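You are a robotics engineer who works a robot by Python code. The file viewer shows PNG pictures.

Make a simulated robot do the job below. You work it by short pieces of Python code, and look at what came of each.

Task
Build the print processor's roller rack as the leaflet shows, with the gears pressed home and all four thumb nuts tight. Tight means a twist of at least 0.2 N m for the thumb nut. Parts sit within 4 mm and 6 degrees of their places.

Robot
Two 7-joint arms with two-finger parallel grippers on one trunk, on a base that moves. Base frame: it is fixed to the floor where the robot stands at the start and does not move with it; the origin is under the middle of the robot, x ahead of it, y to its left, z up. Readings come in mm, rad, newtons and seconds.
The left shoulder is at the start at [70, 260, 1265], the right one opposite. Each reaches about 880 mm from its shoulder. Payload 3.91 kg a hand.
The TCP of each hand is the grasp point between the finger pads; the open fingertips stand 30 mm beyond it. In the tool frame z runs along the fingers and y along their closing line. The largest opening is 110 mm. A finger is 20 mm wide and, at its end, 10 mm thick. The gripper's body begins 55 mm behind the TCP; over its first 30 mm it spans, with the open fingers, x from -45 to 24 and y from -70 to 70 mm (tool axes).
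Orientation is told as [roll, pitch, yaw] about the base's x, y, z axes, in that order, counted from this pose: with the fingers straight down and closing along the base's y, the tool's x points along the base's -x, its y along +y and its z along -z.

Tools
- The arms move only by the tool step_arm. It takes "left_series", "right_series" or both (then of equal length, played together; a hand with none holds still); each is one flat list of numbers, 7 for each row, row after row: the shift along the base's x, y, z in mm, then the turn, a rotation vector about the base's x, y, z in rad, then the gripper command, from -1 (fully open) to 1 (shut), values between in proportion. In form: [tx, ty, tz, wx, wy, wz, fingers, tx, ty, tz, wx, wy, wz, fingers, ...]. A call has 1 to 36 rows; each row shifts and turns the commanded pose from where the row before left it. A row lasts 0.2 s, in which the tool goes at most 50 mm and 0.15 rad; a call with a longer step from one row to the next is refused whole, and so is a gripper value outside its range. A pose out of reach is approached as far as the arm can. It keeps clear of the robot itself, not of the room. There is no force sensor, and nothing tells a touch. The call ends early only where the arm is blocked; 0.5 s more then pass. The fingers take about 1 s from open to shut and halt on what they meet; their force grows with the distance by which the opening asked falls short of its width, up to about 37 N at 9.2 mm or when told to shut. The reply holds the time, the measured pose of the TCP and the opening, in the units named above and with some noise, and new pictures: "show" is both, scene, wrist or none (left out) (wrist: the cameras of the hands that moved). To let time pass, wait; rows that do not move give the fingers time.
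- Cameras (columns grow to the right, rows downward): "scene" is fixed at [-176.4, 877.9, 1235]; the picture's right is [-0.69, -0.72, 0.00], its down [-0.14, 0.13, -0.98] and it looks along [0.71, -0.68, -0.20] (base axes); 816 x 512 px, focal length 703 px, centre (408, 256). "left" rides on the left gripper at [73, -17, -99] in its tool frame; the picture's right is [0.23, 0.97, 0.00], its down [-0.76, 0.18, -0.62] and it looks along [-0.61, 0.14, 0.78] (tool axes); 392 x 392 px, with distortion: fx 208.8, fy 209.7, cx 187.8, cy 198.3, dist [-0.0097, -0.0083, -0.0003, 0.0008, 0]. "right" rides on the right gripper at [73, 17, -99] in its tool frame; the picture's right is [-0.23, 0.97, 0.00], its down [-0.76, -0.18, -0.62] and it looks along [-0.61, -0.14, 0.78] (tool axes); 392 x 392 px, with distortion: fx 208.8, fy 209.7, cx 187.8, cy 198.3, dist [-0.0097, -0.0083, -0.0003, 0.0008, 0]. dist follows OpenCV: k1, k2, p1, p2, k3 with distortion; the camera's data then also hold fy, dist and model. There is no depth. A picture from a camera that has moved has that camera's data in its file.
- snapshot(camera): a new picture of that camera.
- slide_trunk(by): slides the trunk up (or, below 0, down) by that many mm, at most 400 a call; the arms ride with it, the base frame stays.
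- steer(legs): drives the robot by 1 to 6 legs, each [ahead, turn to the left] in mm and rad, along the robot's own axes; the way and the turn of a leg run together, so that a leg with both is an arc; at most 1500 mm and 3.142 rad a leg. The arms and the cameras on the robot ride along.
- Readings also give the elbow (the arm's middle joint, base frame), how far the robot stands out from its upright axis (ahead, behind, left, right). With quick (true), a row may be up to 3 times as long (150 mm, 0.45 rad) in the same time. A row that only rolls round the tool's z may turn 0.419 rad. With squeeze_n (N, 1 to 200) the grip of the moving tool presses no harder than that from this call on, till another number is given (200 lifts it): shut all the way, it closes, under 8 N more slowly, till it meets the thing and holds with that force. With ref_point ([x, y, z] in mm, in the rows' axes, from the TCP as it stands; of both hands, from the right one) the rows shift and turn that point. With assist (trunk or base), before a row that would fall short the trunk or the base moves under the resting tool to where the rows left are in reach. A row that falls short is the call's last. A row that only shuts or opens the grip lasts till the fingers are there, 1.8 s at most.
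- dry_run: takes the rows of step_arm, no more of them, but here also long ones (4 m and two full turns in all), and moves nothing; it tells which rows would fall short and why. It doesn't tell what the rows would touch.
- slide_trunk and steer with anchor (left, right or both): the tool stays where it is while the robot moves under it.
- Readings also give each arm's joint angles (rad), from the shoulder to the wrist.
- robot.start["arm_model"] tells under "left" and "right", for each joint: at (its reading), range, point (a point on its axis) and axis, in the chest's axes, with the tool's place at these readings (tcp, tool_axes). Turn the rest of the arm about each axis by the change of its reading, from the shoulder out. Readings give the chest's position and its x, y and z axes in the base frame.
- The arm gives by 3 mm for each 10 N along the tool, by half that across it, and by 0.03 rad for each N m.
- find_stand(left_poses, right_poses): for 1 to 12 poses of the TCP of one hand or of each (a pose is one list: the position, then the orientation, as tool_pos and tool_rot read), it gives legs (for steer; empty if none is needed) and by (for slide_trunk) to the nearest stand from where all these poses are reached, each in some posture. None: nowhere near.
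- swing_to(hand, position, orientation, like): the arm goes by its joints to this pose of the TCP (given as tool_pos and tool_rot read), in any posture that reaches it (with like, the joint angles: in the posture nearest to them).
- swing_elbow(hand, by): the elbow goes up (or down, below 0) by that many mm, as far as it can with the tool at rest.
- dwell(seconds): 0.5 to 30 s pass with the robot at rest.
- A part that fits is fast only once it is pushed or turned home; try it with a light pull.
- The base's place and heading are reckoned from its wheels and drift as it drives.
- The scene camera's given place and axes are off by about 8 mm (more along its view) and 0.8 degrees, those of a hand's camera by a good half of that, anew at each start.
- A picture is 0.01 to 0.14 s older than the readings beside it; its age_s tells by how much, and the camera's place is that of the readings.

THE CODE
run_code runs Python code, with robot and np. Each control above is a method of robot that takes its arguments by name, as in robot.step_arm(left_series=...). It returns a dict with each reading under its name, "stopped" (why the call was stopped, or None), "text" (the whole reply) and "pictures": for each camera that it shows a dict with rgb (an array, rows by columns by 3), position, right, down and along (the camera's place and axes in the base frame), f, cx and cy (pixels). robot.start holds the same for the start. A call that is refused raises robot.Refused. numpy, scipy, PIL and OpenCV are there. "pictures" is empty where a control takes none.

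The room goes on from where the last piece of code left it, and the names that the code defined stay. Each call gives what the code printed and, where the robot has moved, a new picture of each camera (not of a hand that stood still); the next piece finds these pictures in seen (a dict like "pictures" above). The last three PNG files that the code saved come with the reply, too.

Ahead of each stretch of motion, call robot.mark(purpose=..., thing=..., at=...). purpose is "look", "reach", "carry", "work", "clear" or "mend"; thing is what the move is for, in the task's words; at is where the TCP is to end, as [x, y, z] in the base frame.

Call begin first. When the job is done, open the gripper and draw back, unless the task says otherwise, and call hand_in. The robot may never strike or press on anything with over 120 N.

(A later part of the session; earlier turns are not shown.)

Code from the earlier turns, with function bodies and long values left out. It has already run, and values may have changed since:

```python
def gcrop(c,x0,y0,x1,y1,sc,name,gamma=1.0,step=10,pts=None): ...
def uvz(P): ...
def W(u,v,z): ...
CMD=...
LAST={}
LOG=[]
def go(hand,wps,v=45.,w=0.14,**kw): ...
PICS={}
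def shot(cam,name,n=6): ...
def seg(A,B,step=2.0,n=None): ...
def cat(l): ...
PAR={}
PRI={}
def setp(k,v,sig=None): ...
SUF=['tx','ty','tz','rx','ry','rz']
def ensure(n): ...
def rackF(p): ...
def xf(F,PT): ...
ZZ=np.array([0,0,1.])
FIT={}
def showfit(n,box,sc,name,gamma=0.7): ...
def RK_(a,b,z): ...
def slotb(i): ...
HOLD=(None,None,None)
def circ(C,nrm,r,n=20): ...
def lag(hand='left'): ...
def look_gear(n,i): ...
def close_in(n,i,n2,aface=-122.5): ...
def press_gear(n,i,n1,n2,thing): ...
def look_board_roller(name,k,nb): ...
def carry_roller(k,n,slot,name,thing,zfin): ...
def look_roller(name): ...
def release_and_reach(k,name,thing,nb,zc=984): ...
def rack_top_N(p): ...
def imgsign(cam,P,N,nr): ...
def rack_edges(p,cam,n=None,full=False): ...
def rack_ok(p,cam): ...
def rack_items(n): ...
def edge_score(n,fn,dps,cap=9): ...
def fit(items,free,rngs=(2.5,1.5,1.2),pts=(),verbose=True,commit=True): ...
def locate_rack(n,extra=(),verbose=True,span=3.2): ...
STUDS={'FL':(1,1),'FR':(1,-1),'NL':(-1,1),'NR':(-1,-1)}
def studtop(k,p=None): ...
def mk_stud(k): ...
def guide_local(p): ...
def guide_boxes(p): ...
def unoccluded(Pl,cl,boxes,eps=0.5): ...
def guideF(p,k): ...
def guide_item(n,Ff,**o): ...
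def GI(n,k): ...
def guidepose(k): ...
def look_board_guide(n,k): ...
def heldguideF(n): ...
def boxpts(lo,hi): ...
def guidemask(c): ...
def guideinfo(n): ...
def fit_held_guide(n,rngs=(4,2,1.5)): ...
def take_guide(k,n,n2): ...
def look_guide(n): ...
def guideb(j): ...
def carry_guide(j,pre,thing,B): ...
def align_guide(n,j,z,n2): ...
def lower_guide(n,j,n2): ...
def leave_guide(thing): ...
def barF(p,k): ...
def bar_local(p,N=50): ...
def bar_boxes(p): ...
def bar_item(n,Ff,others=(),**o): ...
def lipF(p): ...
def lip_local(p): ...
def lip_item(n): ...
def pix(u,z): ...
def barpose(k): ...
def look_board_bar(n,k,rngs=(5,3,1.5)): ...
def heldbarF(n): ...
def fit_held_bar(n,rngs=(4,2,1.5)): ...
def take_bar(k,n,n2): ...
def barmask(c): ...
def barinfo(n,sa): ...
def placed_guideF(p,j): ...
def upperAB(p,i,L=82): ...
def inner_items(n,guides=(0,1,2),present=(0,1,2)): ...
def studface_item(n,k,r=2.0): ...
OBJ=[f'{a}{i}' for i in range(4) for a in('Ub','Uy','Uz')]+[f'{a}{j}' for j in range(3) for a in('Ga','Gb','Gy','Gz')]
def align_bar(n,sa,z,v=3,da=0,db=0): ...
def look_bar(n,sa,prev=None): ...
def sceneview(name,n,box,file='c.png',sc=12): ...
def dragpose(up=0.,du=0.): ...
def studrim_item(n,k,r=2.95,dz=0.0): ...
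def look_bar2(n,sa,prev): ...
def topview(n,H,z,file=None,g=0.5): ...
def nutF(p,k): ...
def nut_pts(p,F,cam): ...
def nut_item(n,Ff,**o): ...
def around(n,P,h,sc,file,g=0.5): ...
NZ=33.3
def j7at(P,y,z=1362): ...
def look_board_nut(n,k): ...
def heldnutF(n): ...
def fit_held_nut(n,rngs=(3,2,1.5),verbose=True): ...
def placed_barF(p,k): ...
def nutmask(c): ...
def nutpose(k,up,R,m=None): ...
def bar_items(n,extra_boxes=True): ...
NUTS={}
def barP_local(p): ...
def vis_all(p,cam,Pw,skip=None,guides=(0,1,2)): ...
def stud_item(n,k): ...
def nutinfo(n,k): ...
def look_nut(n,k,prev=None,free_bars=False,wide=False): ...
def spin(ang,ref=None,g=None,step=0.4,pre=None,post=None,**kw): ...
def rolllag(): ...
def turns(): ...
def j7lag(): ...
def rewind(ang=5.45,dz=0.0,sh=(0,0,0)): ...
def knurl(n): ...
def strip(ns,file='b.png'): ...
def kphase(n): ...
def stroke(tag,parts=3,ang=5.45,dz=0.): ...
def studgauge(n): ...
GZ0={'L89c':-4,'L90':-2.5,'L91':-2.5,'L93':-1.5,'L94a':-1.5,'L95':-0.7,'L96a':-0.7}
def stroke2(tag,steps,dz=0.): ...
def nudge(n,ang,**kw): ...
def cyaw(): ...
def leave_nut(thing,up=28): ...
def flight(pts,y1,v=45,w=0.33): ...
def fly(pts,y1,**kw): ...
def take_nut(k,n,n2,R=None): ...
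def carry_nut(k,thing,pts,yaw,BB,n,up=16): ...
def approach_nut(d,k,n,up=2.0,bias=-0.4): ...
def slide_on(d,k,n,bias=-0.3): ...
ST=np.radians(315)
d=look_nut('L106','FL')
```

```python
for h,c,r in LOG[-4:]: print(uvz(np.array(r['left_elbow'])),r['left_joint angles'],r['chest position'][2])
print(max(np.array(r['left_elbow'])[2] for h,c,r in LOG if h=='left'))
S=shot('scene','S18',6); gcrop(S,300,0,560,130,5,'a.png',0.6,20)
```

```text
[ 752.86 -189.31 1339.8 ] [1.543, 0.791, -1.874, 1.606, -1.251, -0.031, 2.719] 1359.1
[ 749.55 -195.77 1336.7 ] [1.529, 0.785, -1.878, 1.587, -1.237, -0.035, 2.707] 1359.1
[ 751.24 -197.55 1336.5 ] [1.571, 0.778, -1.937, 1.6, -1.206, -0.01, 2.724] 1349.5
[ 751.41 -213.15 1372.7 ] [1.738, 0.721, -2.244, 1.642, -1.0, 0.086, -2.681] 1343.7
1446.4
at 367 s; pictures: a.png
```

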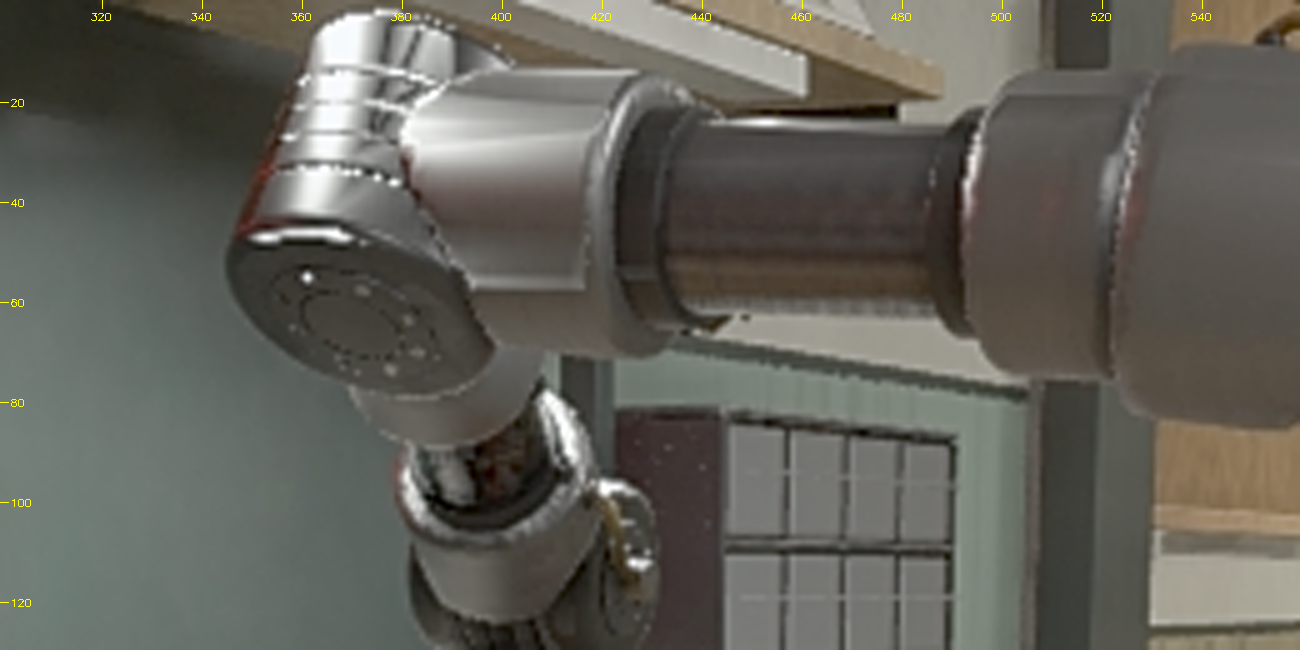

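```python
def elbow(): return uvz(np.array(LAST['r']['left_elbow']))
def j7(): return LAST['r']['left_joint angles'][6]
def full_stroke(tag,dz=0.,ang=ST,back=ST):
    rewind(back,dz=dz); shot('left',tag+'a'); o0=LAST['r']['left_opening']; k0=kphase(tag+'a')[1][1]; e0=elbow()
    spin(-ang,step=0.415); shot('left',tag+'b'); o1=LAST['r']['left_opening']; dk=(kphase(tag+'b')[1][1]-k0+10)%20-10
    print('  opening',o0,o1,'knurl slip',round(dk,1),'roll lag',round(rolllag(),1),'elbow',e0,elbow())
    assert elbow()[2]<1405
    return abs(dk)>4 or o1-o0>0.45
ns=[]
for i in range(3):
    tag=f'L{107+i}'; s=full_stroke(tag,dz=0.8 if i==0 else 0); ns+=[tag+'a',tag+'b']
    if s: break
d=look_nut('L110','FL'); strip(ns)
```

```text
left t=372.1 at [ 801.66 -408.41  986.3 ] err [-2.49  0.66  2.81] rot-err(mrad) [ 2. -2. -2.] open 23.2 q [ 1.51  0.79 -1.82  1.59 -1.28 -0.05  2.71] chestz 1348.8 stopped None
left t=375.4 at [ 802.41 -408.69  984.2 ] err [-1.74  0.38  0.71] rot-err(mrad) [ 4.  2. -5.] open 23.2 q [ 1.73  0.71 -2.25  1.63 -0.99  0.09 -2.69] chestz 1348.6 stopped None
  opening 23.2 23.2 knurl slip -0.4 roll lag -5.3 elbow [ 754.07 -192.41 1321.6 ] [ 752.07 -214.56 1375.4 ]
left t=380.6 at [ 802.15 -409.12  984.6 ] err [-2.   -0.05  1.11] rot-err(mrad) [-0. -1. -1.] open 23.1 q [ 1.49  0.79 -1.81  1.58 -1.28 -0.06  2.69] chestz 1351.9 stopped None
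left t=383.8 at [ 802.51 -408.72  982.9 ] err [-1.64  0.35 -0.59] rot-err(mrad) [-0. -1. -8.] open 23.1 q [ 1.7   0.72 -2.21  1.62 -1.01  0.07 -2.7 ] chestz 1353.1 stopped None
  opening 23.1 23.1 knurl slip -1.8 roll lag -8.3 elbow [ 753.2  -193.05 1321.  ] [ 754.66 -214.76 1373.6 ]
left t=388.5 at [ 801.8  -409.21  984.8 ] err [-2.35 -0.14  1.31] rot-err(mrad) [ 5. -2. -2.] open 23.0 q [ 1.45  0.79 -1.75  1.57 -1.3  -0.09  2.68] chestz 1358.5 stopped None
left t=392.0 at [ 801.72 -408.54  984.3 ] err [-2.43  0.53  0.81] rot-err(mrad) [-2.  4. -6.] open 23.4 q [ 1.64  0.72 -2.2   1.58 -0.99  0.04 -2.73] chestz 1375.1 stopped None
  opening 23.0 23.4 knurl slip -1.3 roll lag -6.3 elbow [ 752.03 -193.05 1319.1 ] [ 756.12 -215.72 1379.8 ]
mx=-1.12(0.33) my=-0.05(0.16) mz=33.55(0.46)
rms [('L110', 44, 0.75)] pts 
L110_tx=0.05(0.15) L110_ty=-1.04(0.09) L110_tz=-0.06(0.26) L110_rx=0.15(1.38) L110_ry=-0.17(1.45) L110_rz=-1.07(0.90)
rms [('L110', 82, 0.2), ('L110', 35, 0.16), ('L110', 6, 0.36), ('L110', 39, 0.89), ('L110', 2, 1.58)] pts 
nut - stud top (rack axes) [  0.66  -0.09 -13.2 ]
at 392 s; pictures: scene, left, a.png, b.png
```

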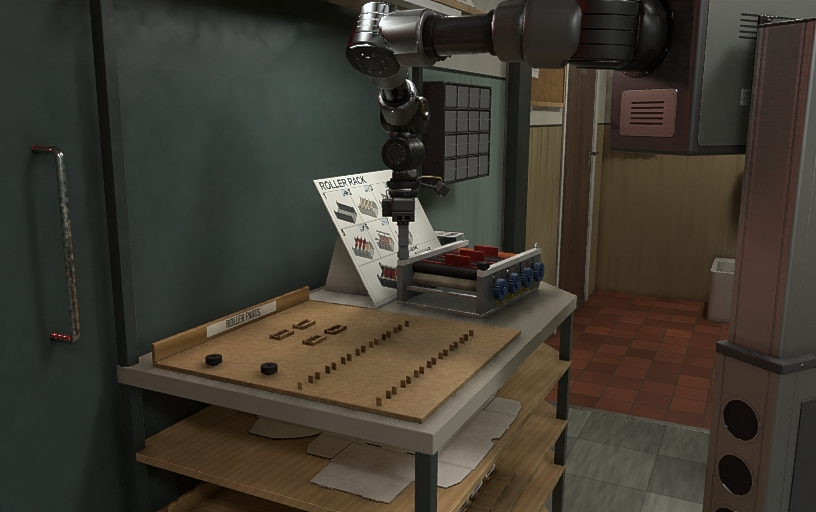

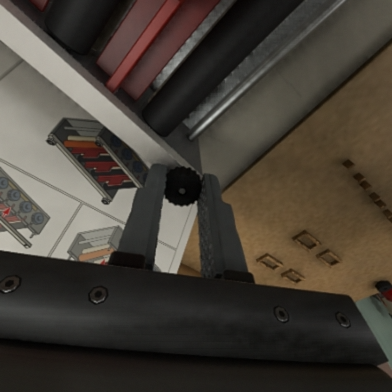

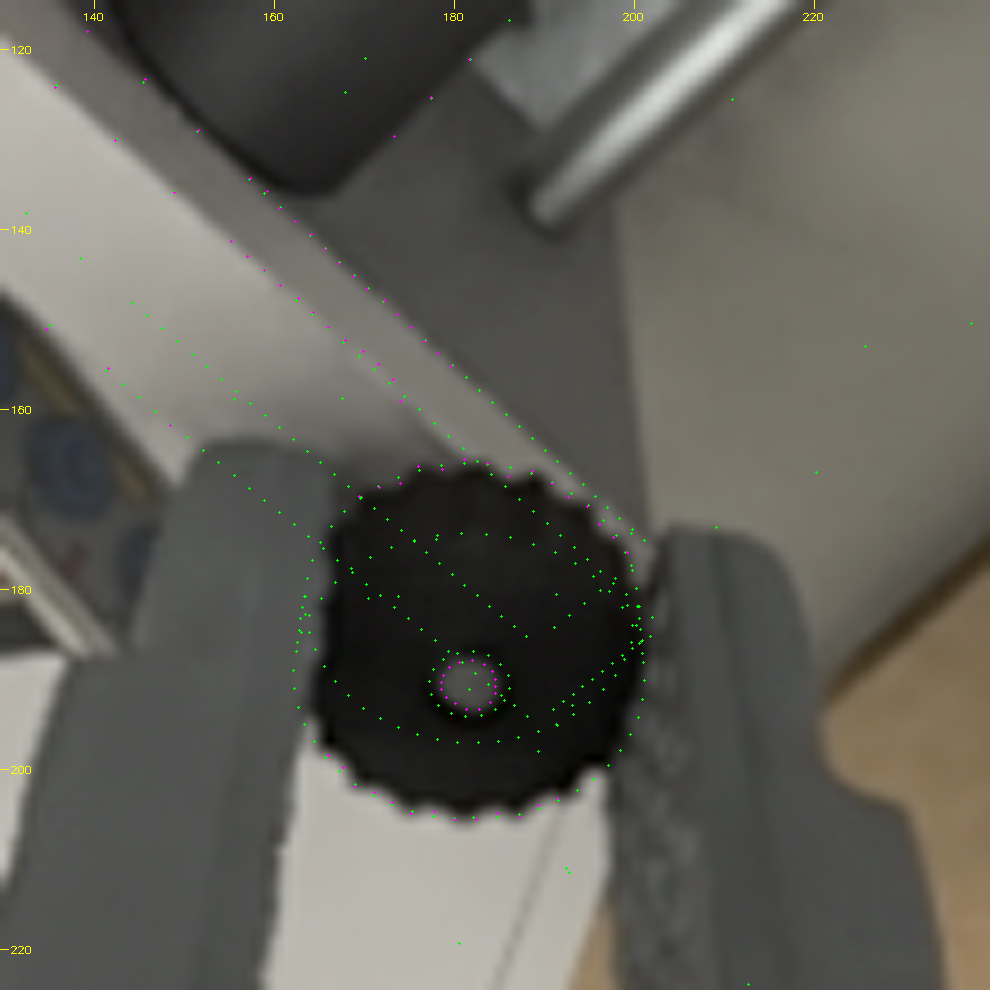

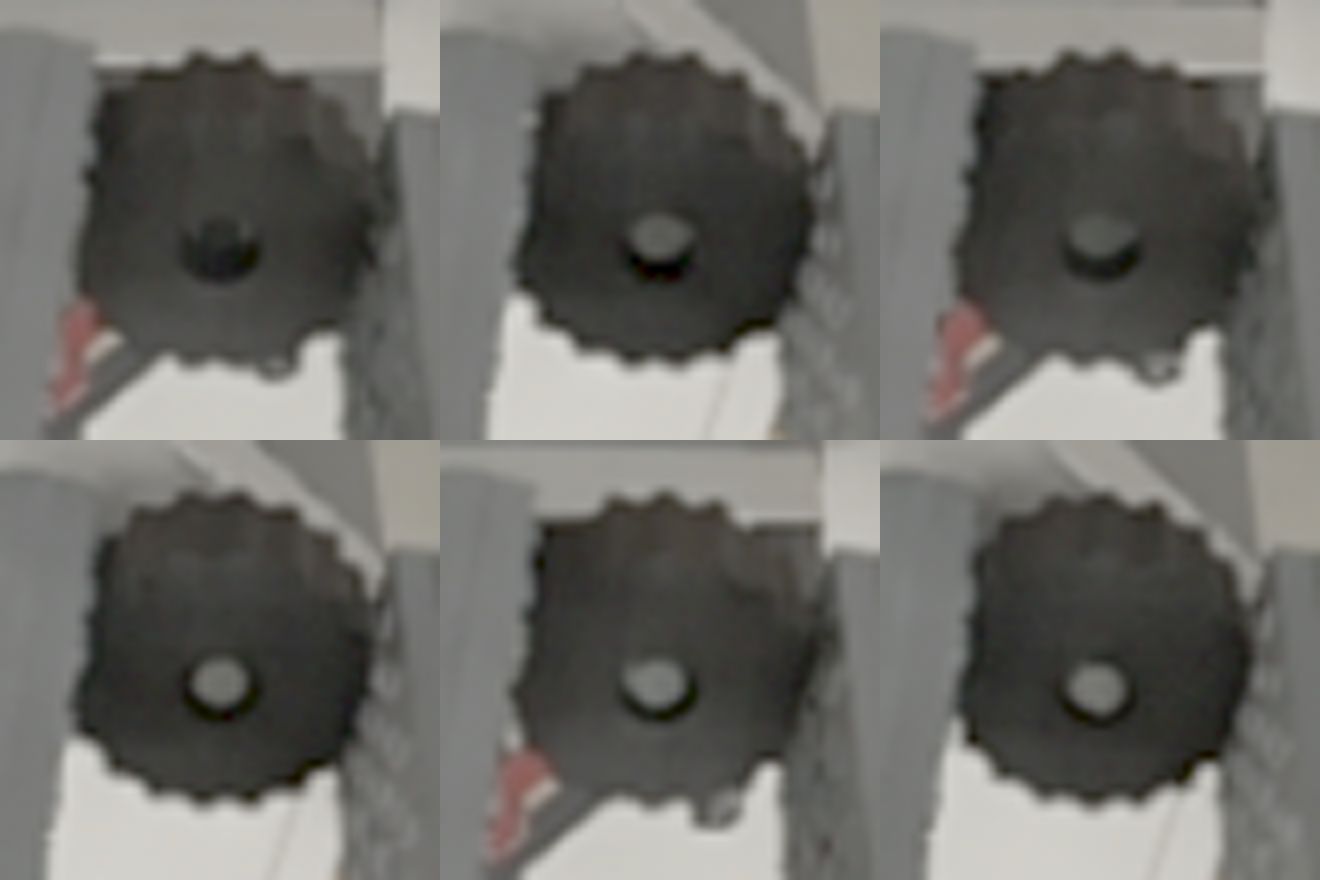

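```python
def finish(tag,steps,dz=0.,back=ST):
    if back: rewind(back,dz=dz)
    ns=[tag+'a']; shot('left',ns[0]); o0=LAST['r']['left_opening']; k0=kphase(ns[0])[1][1]; done=False
    for i,s in enumerate(steps):
        spin(-np.radians(s),step=0.415 if s>60 else 0.13); ns.append(tag+'bcdefghijk'[i]); shot('left',ns[-1],8)
        k=kphase(ns[-1]); dk=(k[1][1]-k0+10)%20-10; k0=k[1][1]; o=LAST['r']['left_opening']
        print('  turned',s,'roll lag',round(rolllag(),1),'opening',o0,o,'knurl',k,'slip',round(dk,1),'elbow z',elbow()[2])
        if s<=60 and (o-o0>0.6 and abs(dk)>3): done=True; break
    strip(ns); return done
print(finish('L111',[225,30,30,30]))
```

```text
left t=396.7 at [ 802.48 -408.5   983.3 ] err [-1.67  0.57 -0.19] rot-err(mrad) [ 2.  0. -2.] open 23.2 q [ 1.39  0.79 -1.72  1.52 -1.29 -0.11  2.64] chestz 1376.3 stopped None
left t=399.2 at [ 802.48 -408.5   982.8 ] err [-1.67  0.57 -0.69] rot-err(mrad) [-0.  2.  2.] open 23.2 q [ 1.65  0.72 -2.19  1.59 -1.    0.05 -1.14] chestz 1369.9 stopped None
  turned 225 roll lag 1.9 opening 23.2 23.2 knurl ((56, 7.7), (210, 9.1)) slip 0.6 elbow z 1376.0
left t=400.6 at [ 802.63 -408.98  982.8 ] err [-1.53  0.09 -0.69] rot-err(mrad) [2. 5. 4.] open 23.2 q [ 1.65  0.71 -2.21  1.59 -0.99  0.05 -1.66] chestz 1373.9 stopped None
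  turned 30 roll lag 3.5 opening 23.2 23.2 knurl ((192, -5.4), (139, 9.2)) slip 0.1 elbow z 1378.2
left t=402.1 at [ 802.63 -408.98  982.8 ] err [-1.53  0.09 -0.69] rot-err(mrad) [-1.  6.  2.] open 23.2 q [ 1.65  0.72 -2.19  1.59 -1.    0.05 -2.19] chestz 1367.6 stopped None
  turned 30 roll lag 2.1 opening 23.2 23.2 knurl ((210, -4.1), (319, 9.5)) slip 0.3 elbow z 1372.9
left t=403.5 at [ 802.75 -408.92  982.8 ] err [-1.4   0.15 -0.69] rot-err(mrad) [ 2.  8. 10.] open 23.2 q [ 1.68  0.7  -2.26  1.6  -0.95  0.07 -2.69] chestz 1368.6 stopped None
  turned 30 roll lag 9.7 opening 23.2 23.2 knurl ((409, -4.1), (326, -8.7)) slip 1.8 elbow z 1381.5
False
at 404 s; pictures: scene, b.png
```

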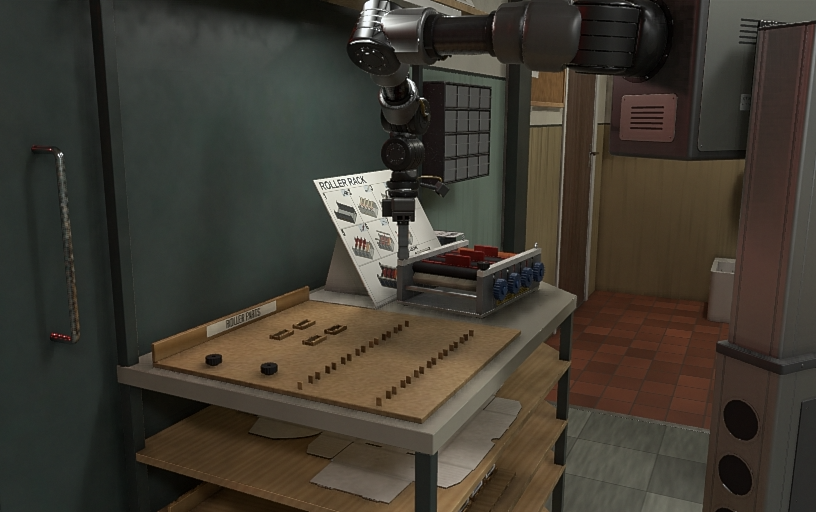

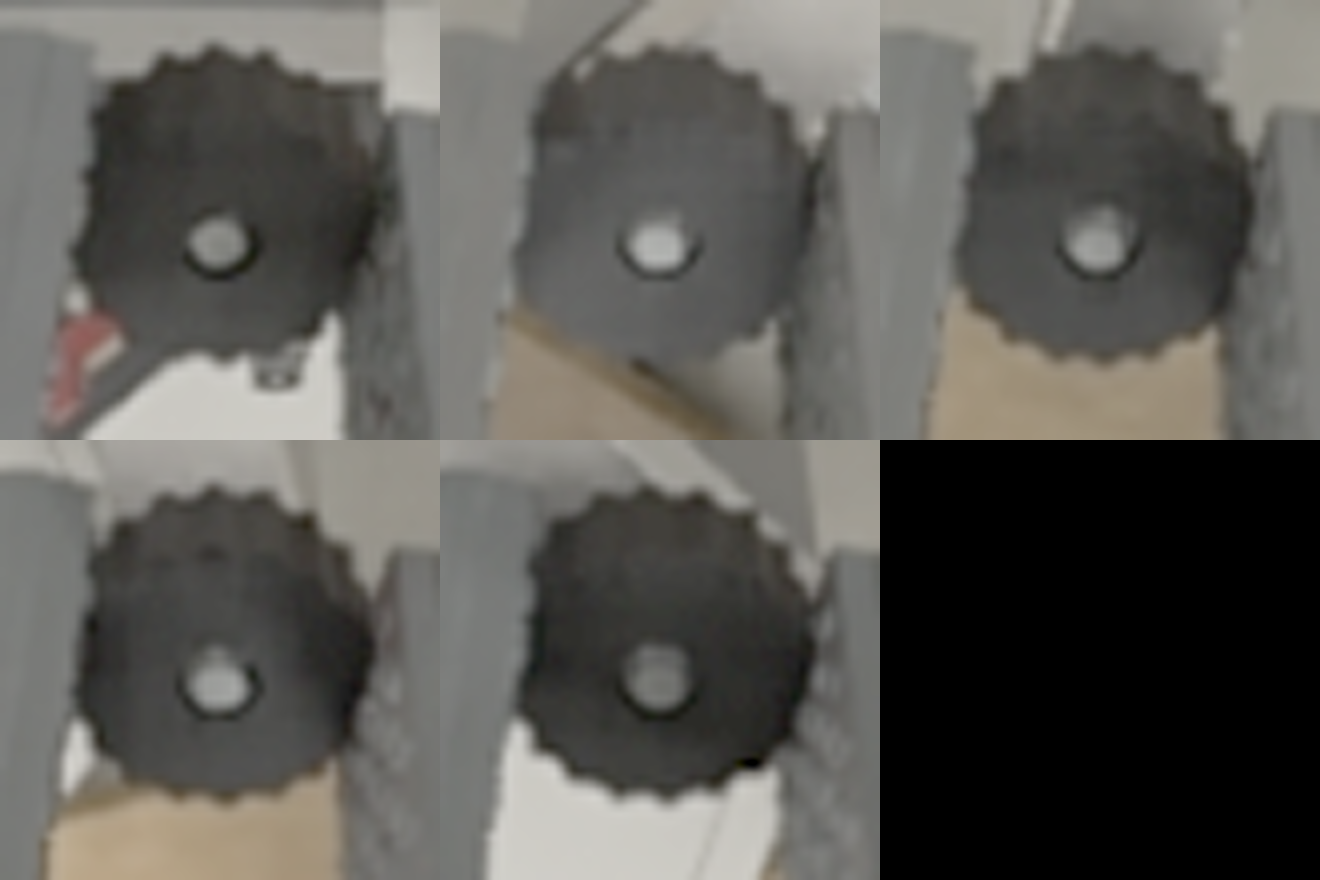

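```python
def snug(tag,back=np.pi/2,n=5,deg=10):
    if back: rewind(back)
    ns=[tag+'a']; shot('left',ns[0]); o0=LAST['r']['left_opening']; k0=kphase(ns[0])[1][1]; tot=0
    for i in range(n):
        spin(-np.radians(deg),step=0.06); ns.append(tag+'bcdefghijk'[i]); shot('left',ns[-1],8)
        k=kphase(ns[-1]); dk=(k[1][1]-k0+6)%20-6; k0=k[1][1]; o=LAST['r']['left_opening']; tot+=dk
        print('  roll lag',round(rolllag(),1),'opening',o0,o,'knurl',k,'slip',round(dk,1))
        if (o-o0>0.6 and tot>4) or (rolllag()>=15 and i>=1): break
    strip(ns)
snug('L112')
```

```text
left t=406.8 at [ 802.39 -408.15  984.7 ] err [-1.76  0.92  1.21] rot-err(mrad) [ 1. -3. -1.] open 23.5 q [ 1.53  0.76 -1.99  1.56 -1.13 -0.03 -1.21] chestz 1378.6 stopped None
left t=407.7 at [ 802.39 -408.15  984.7 ] err [-1.76  0.92  1.21] rot-err(mrad) [-0. -3. 14.] open 23.5 q [ 1.54  0.75 -2.    1.56 -1.11 -0.02 -1.37] chestz 1378.6 stopped None
  roll lag 14.4 opening 23.5 23.5 knurl ((14, -0.3), (107, 1.9)) slip 1.1
left t=409.0 at [ 802.39 -408.15  984.7 ] err [-1.76  0.92  1.21] rot-err(mrad) [-1. -3.  6.] open 23.5 q [ 1.55  0.75 -2.03  1.57 -1.1  -0.02 -1.54] chestz 1378.6 stopped None
  roll lag 6.0 opening 23.5 23.5 knurl ((29, 5.9), (106, 2.7)) slip 0.8
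left t=410.0 at [ 802.49 -408.18  984.6 ] err [-1.66  0.89  1.11] rot-err(mrad) [-4.  0. 16.] open 23.6 q [ 1.56  0.75 -2.05  1.57 -1.08 -0.01 -1.7 ] chestz 1377.6 stopped None
  roll lag 16.5 opening 23.5 23.6 knurl ((41, 5.8), (45, 0.5)) slip -2.2
at 410 s; pictures: scene, left, b.png
```

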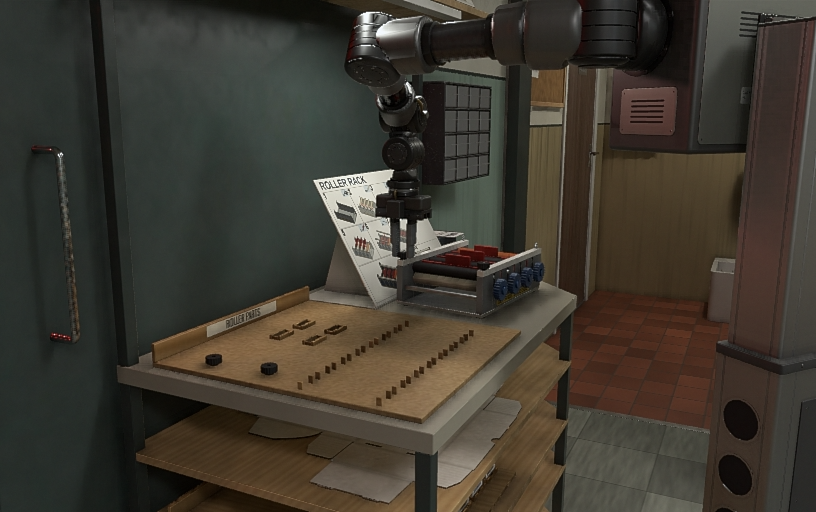

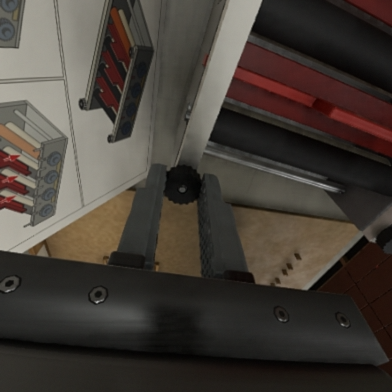

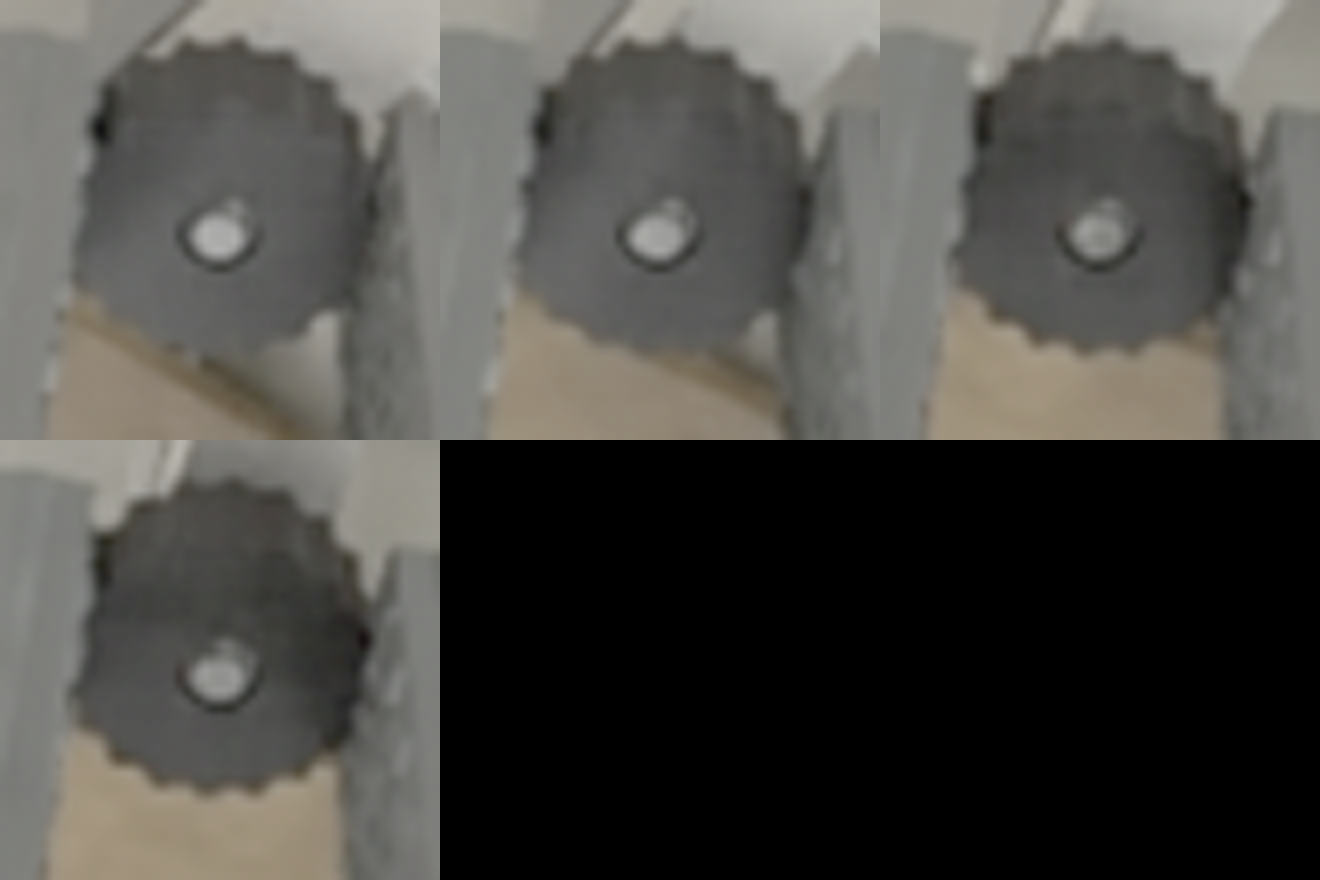

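```python
def snug2(tag,n=5,deg=10,o0=23.15):
    ns=[]
    for i in range(n):
        spin(-np.radians(deg),step=0.06); ns.append(tag+'abcdefghijk'[i]); shot('left',ns[-1],8); o=LAST['r']['left_opening']
        print('  roll lag',round(rolllag(),1),'opening',o,'knurl',kphase(ns[-1]))
        if o-o0>0.95 or j7()<-2.72: break
    return ns
ns=snug2('L113'); strip(['L112d']+ns)
```

```text
left t=411.0 at [ 802.49 -408.18  984.6 ] err [-1.66  0.89  1.11] rot-err(mrad) [-2.  2. 17.] open 23.6 q [ 1.57  0.74 -2.07  1.57 -1.07  0.   -1.87] chestz 1378.6 stopped None
  roll lag 17.0 opening 23.6 knurl ((47, 7.4), (118, 3.0))
left t=411.9 at [ 802.62 -408.12  984.7 ] err [-1.53  0.95  1.21] rot-err(mrad) [-3.  4. 12.] open 24.0 q [ 1.58  0.74 -2.09  1.57 -1.05  0.01 -2.05] chestz 1378.6 stopped None
  roll lag 11.6 opening 24.0 knurl ((20, -9.1), (137, 8.5))
left t=412.8 at [ 802.92 -407.59  984.8 ] err [-1.23  1.47  1.31] rot-err(mrad) [-1.  3. 14.] open 25.0 q [ 1.59  0.73 -2.12  1.57 -1.04  0.02 -2.21] chestz 1378.6 stopped None
  roll lag 14.1 opening 25.0 knurl ((62, -5.6), (32, 0.0))
at 413 s; pictures: scene, left, b.png
```

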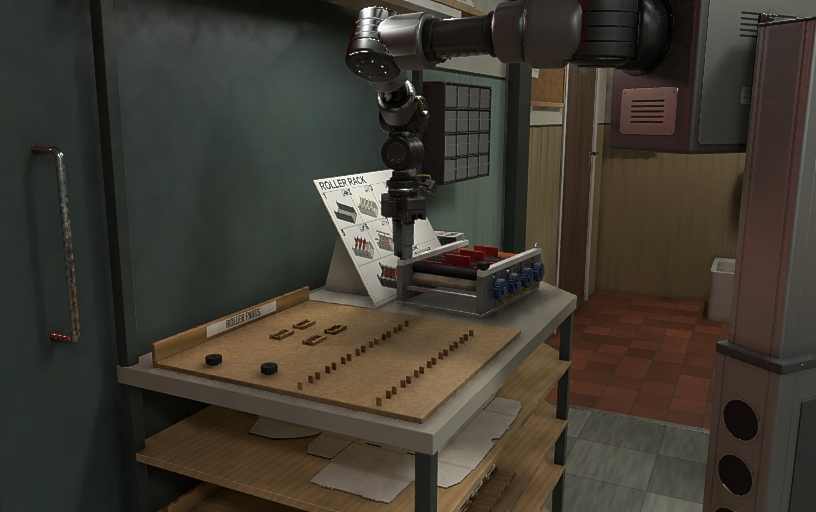

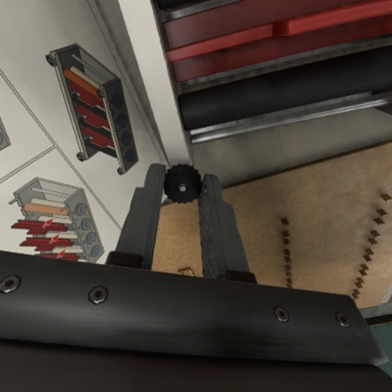

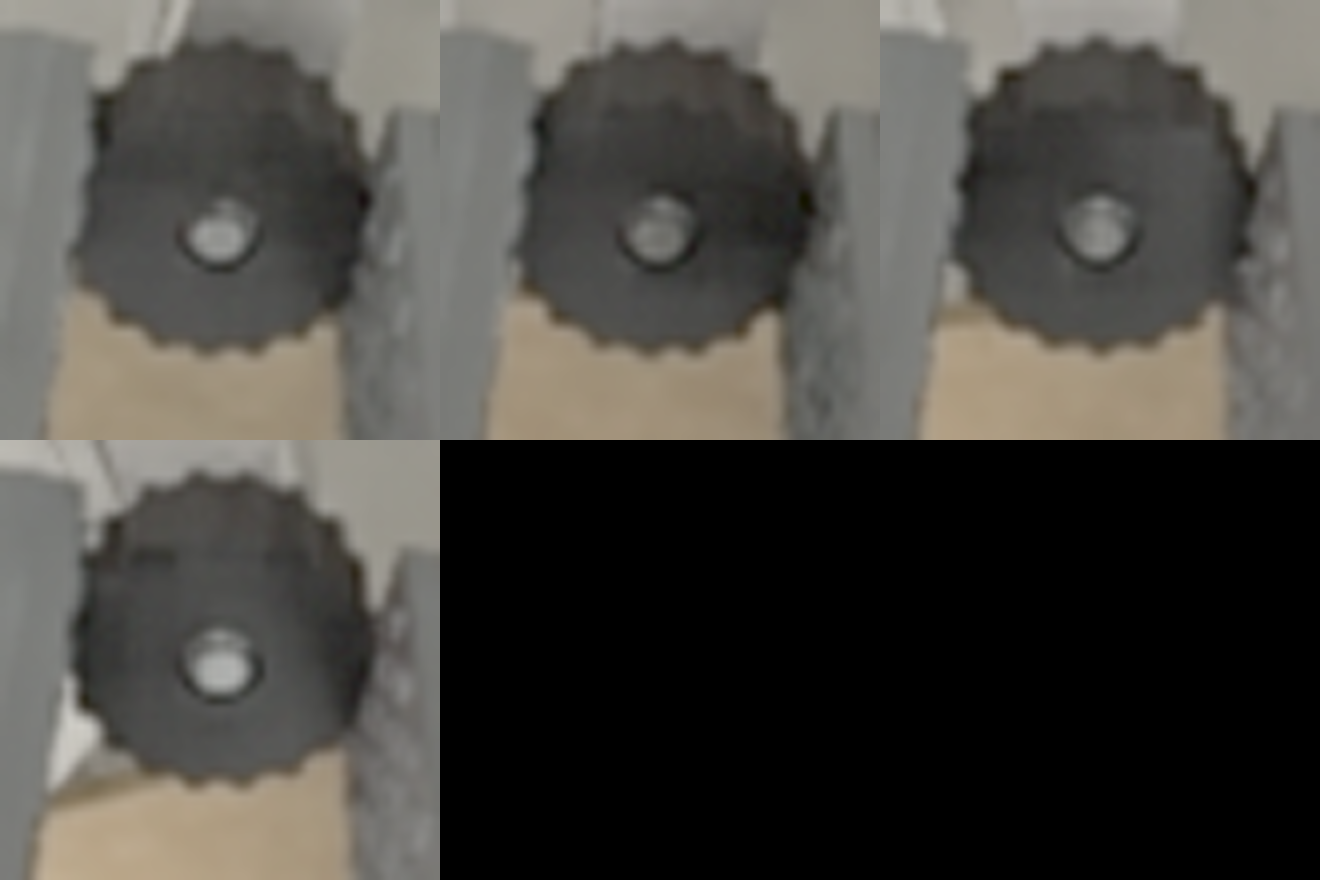

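```python
NUTS['FL']=0
def fetch_nut(k,thing,pts,yaw,n,BB):
    t=nutF(PAR,k)[0]+[0,0,NZ]
    robot.mark(purpose='reach',thing=thing,at=list(t))
    fly(pts+[t+[0,0,50]-BB],yaw,w=0.148)
    go('left',[(t+[0,0,31]-BB,None,None,20),(t+[0,0,20]-BB,None,None,12),HOLD]); look_board_nut(n,k)
print(cyaw())
leave_nut('second thumb nut')
fetch_nut('NB','third thumb nut',[W(797,-300,1012),W(787,10,975)],-200,'L114',W(-1.0,0,1.5))
```

```text
-303.0
14 every row is in reach
left t=419.3 at [785.93  76.4  913.5 ] err [-0.59  0.54  3.4 ] rot-err(mrad) [-2.  1. -6.] open 37.8 q [ 1.47  1.6  -2.32  1.33 -0.73  0.18 -1.46] chestz 1366.1 stopped None
NBu=784.46(0.08) NBv=77.99(0.08)
rms [('L114', 95, 0.5)] pts 
tool-target [ 0.66 -1.7  21.82]
at 419 s; pictures: scene, left, a.png
```

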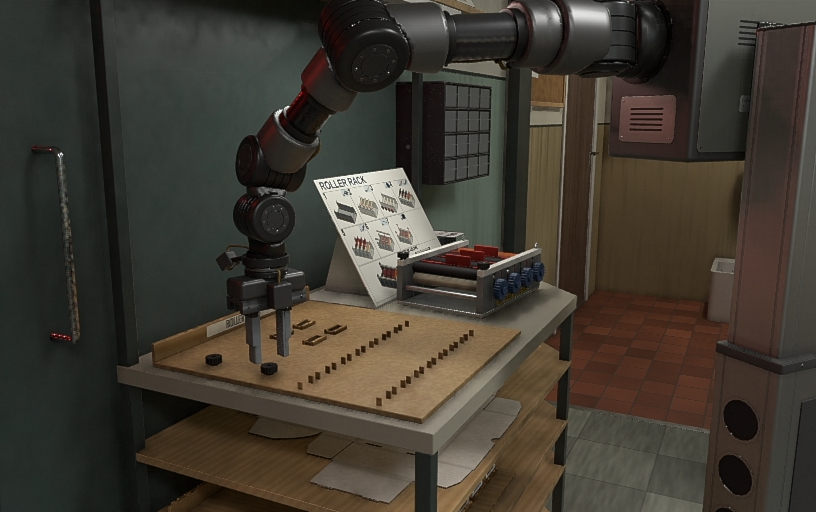

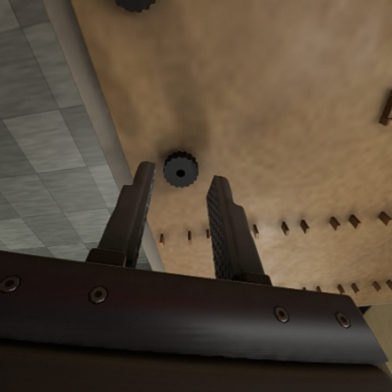

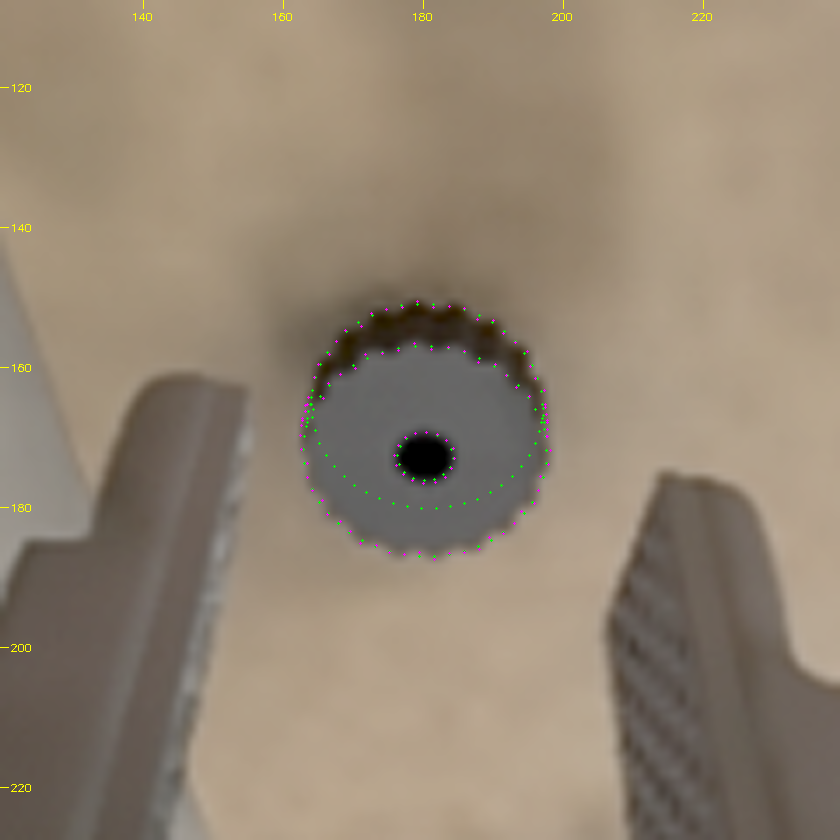

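```python
take_nut('NB','L114','L115')
assert abs(PAR['mx'])<4 and 22<LAST['r']['left_opening']<26
d=carry_nut('NR','third thumb nut',[W(772,25,965),W(690,-320,1020),W(605,-610,1026)],-56,W(-1.0,0.5,1.0),'L116')
```

```text
left t=421.8 at [784.89  78.81 890.9 ] err [-1.09  2.07  1.63] rot-err(mrad) [-1.  3. -6.] open 24.4 q [ 1.43  1.55 -2.39  1.31 -0.63  0.21 -1.41] chestz 1357.9 stopped None
grip offset [-0.38  0.71 -0.78]
expected [-0.38 -0.19 32.96]
mx=0.50(0.29) my=0.03(0.12) mz=33.05(0.44)
rms [('L115', 60, 0.56)] pts 
19 every row is in reach
left t=427.9 at [ 585.08 -658.74 1014.5 ] err [-1.18 -0.3   3.21] rot-err(mrad) [ 3.  4. -5.] open 24.4 q [ 1.56  0.04 -1.93  1.49 -1.21  0.02  2.69] chestz 1377.2 stopped None
["left joints allow a turn about the tool's z of: [5.934, -0.349]"]
mx=0.59(0.31) my=0.02(0.13) mz=33.16(0.45)
rms [('L116', 50, 0.66)] pts 
L116_tx=-0.52(0.22) L116_ty=0.97(0.13) L116_tz=-1.05(0.23) L116_rx=0.91(1.09) L116_ry=-0.40(1.04) L116_rz=-0.57(0.66) PNa=-0.42(0.18) PNb=-0.60(0.25) PNy=-2.64(0.95) PFa=-0.02(0.19) PFb=-0.94(0.22) PFy=-2.94(1.81)
rms [('L116', 146, 0.13), ('L116', 150, 0.21), ('L116', 7, 0.71), ('L116', 72, 0.73), ('L116', 78, 0.49), ('L116', 39, 0.76), ('L116', 110, 0.63), ('L116', 24, 0.39), ('L116', 9, 1.2)] pts 
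nut - stud top (rack axes) [-1.23 -0.04 16.77]
at 428 s; pictures: scene, left, a.png, b.png
```

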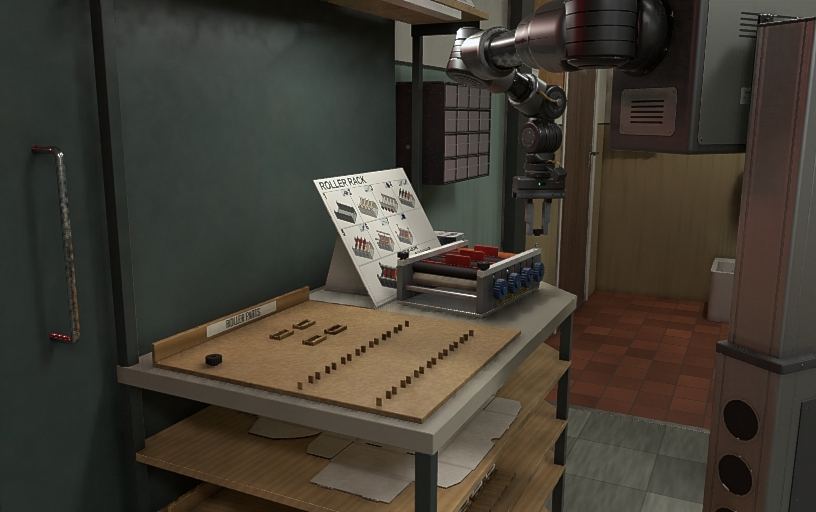

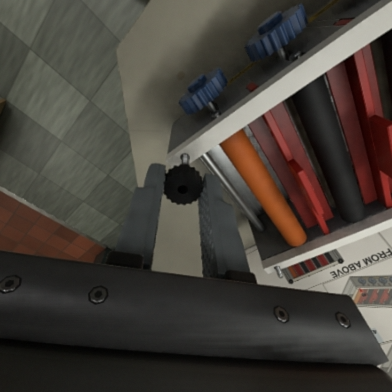

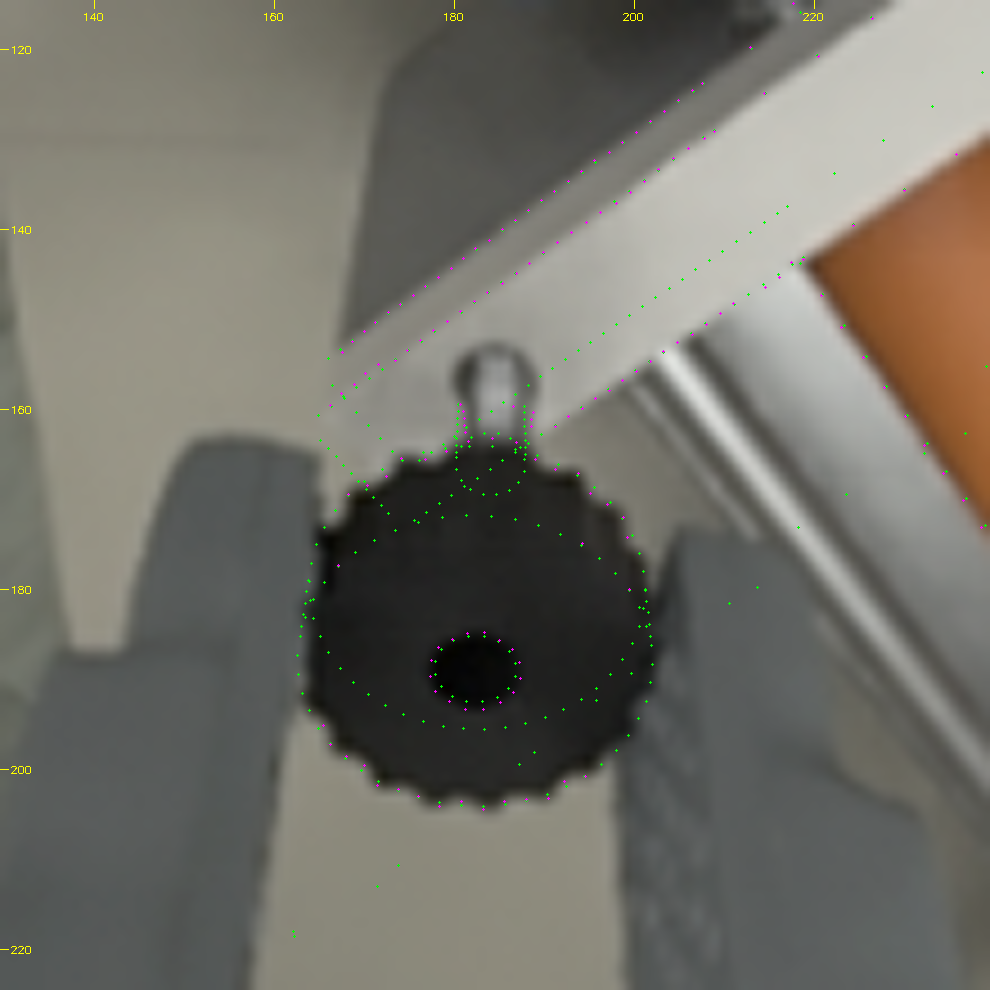

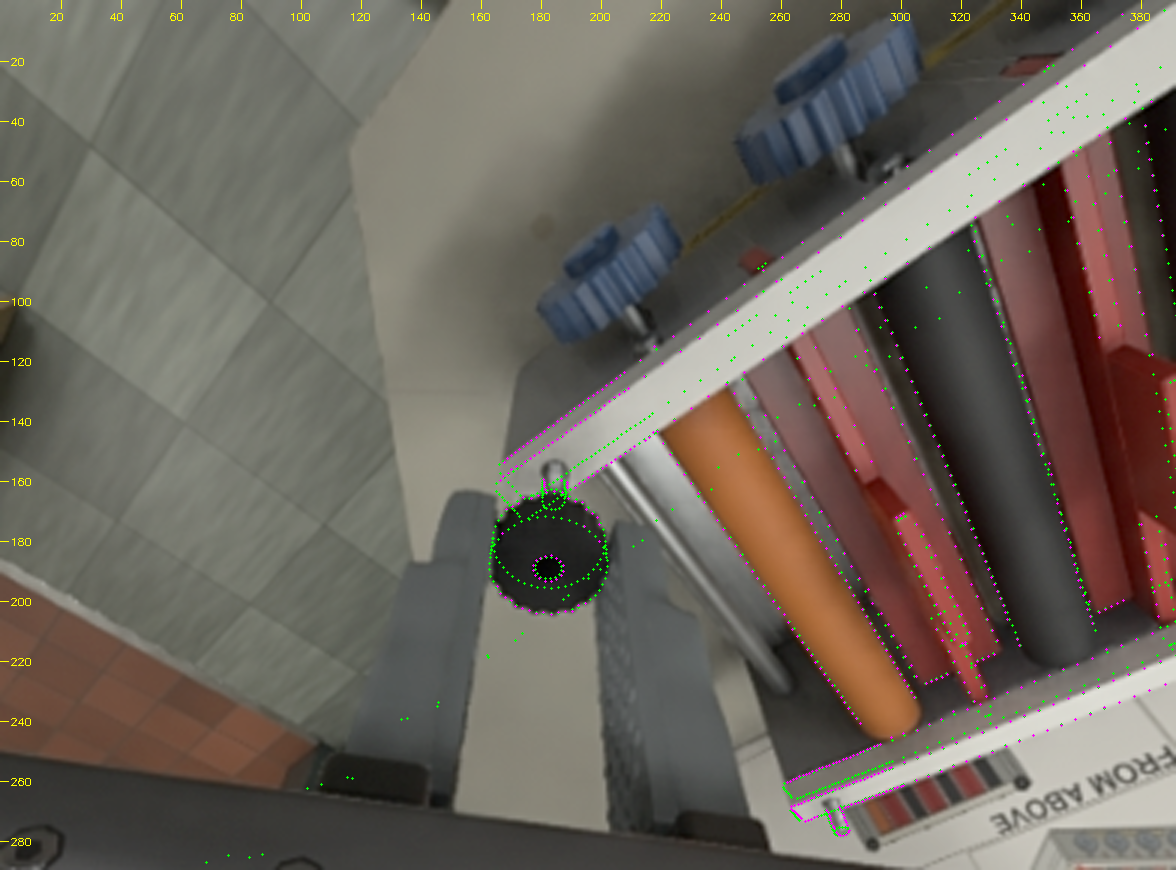

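```python
def hole_item(n,k):
    b='P'+k[0]; s=1 if k[1]=='L' else -1
    def fn(p,cam,n=None):
        O,R=placed_barF(p,b); return circ(O+R@np.array([s*p['bP'],0,p['bH']]),ZZ,p['bR'],24)
    def ok(p,cam):
        P=fn(p,cam)[0]; C=P.mean(0); v=cam['position']-C; v[2]=0; v/=np.linalg.norm(v); return (P-C)@v>-0.3
    return (n,fn,dict(ok=ok,minG=4,sig=0.4))
def corner_item(n,k):
    sa,sb=STUDS[k]
    def fn(p,cam,n=None):
        O,R=rackF(p); cl=(cam['position']-O)@R
        cs=[(sa*p['ai'],sb*p['hl']),(sa*p['ao'],sb*p['hl'])]
        return cat([xf((O,R),seg([a,b+p['ce'+k]*sb,-35],[a,b+p['ce'+k]*sb,-3],n=12)) for a,b in cs])
    def ok(p,cam):
        O,R=rackF(p); Pl=(fn(p,cam)[0]-O)@R; cl=(cam['position']-O)@R
        return unoccluded(Pl,cl,[([87.9,-149.8,-80],[101.8,149.8,12.3]),([-101.8,-149.8,-80],[-87.9,149.8,12.3])],0.8)&vis_all(p,cam,fn(p,cam)[0]+0*Pl)|(unoccluded(Pl,cl,[([87.9,-149.8,-80],[101.8,149.8,12.3]),([-101.8,-149.8,-80],[-87.9,149.8,12.3])],0.8))
    return (n,fn,dict(ok=ok,minG=4,sig=0.5))
for k in STUDS: setp('ce'+k,-0.2,0.5)
def refine_at(n,k):
    for kk in OBJ: PRI[kk]=(PAR[kk],{'b':0.6,'y':3,'z':0.5,'a':0.6}[kk[1]])
    si=stud_item(n,k); si[2]['sig']=0.2; c=PICS[n]
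    fit(bar_items(n)+inner_items(n)+[si,hole_item(n,k),corner_item(n,k)],[n+'*','PNa','PNb','PNy','PFa','PFb','PFy','ce'+k]+OBJ,rngs=(1.6,1.3,1.2)); showfit(n,(160,115,210,175),18,'a.png',0.9)
    return nutinfo(n,k)
d=refine_at('L116','NR')
def look_nut(n,k,prev=None,free_bars=False,wide=False):
    c=shot('left',n); ensure(n); fit_held_nut(n,(2,1.5)); D=FIT['D']; nutmask(c)
    for s in SUF[:3]: PRI[n+'_'+s]=(0,1.0)
    its=bar_items(n)+inner_items(n)
    fit(its,[n+'*'],rngs=(3,2,1.5),verbose=False)
    fit(its+[corner_item(n,k)]+[stud_item(n,kk) for kk in STUDS if kk not in NUTS],[n+'*']+(['PNa','PNb','PNy','PFa','PFb','PFy'] if free_bars else []),rngs=(1.5,1.2)); FIT['D']+=D
    d=nutinfo(n,k); showfit(n,(130,115,240,225),9,'a.png',0.7)
    if wide: showfit(n,(0,0,392,290),3,'b.png',0.7)
    return d
```

```text
PNa=-0.27(0.17) PNb=-0.19(0.18) PNy=-1.53(1.11) PFa=0.26(0.22) PFb=-0.98(0.21) PFy=-0.98(1.94) ceNR=-0.23(0.23) Ub0=0.43(0.60) Uy0=-1.93(3.00) Uz0=-7.95(0.50) Ub1=0.39(0.37) Uy1=-2.13(2.87) Uz1=-9.00(0.46) Ub2=0.37(0.22) Uy2=-0.31(1.44) Uz2=-8.30(0.43) Ub3=0.67(0.16) Uy3=0.66(1.55) Uz3=-7.85(0.45) Ga0=0.86(0.60) Gb0=0.05(0.60) Gy0=0.14(3.00) Gz0=-17.30(0.50) Ga1=0.63(0.48) Gb1=0.20(0.29) Gy1=-1.53(1.68) Gz1=-17.55(0.37) Ga2=-1.02(0.45) Gb2=0.39(0.18) Gy2=1.86(1.49) Gz2=-17.92(0.36)
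rms [('L116', 150, 0.17), ('L116', 150, 0.18), ('L116', 9, 0.16), ('L116', 72, 0.13), ('L116', 78, 0.18), ('L116', 39, 0.18), ('L116', 111, 0.42), ('L116', 11, 0.3), ('L116', 12, 0.4), ('L116', 12, 0.11)] pts 
nut - stud top (rack axes) [-1.07 -0.91 17.38]
at 428 s; pictures: a.png
```

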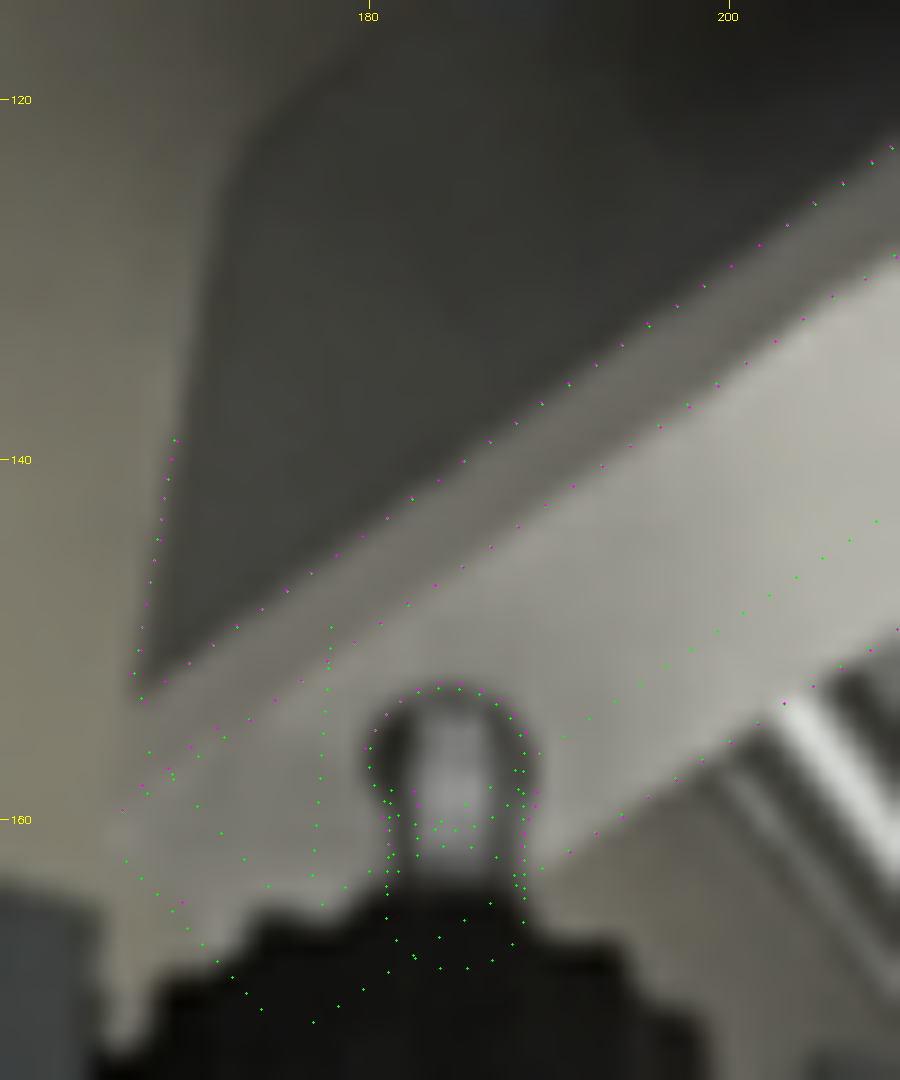

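```python
d=approach_nut(d,'NR','L117')
```

```text
left t=429.2 at [ 585.98 -657.15  998.4 ] err [-1.66  0.82  2.49] rot-err(mrad) [ 1.  3. -5.] open 24.4 q [ 1.53  0.04 -1.94  1.47 -1.19  0.    2.67] chestz 1377.2 stopped None
mx=0.56(0.32) my=0.00(0.12) mz=33.18(0.45)
rms [('L117', 51, 0.57)] pts 
L117_tx=-0.65(0.07) L117_ty=0.14(0.10) L117_tz=-0.11(0.16) L117_rx=0.26(0.96) L117_ry=1.84(0.67) L117_rz=-0.18(0.56)
rms [('L117', 132, 0.18), ('L117', 130, 0.19), ('L117', 72, 0.18), ('L117', 78, 0.16), ('L117', 23, 0.18), ('L117', 112, 0.42), ('L117', 12, 0.23), ('L117', 6, 0.94)] pts 
nut - stud top (rack axes) [0.11 1.11 1.89]
at 429 s; pictures: scene, left, a.png
```

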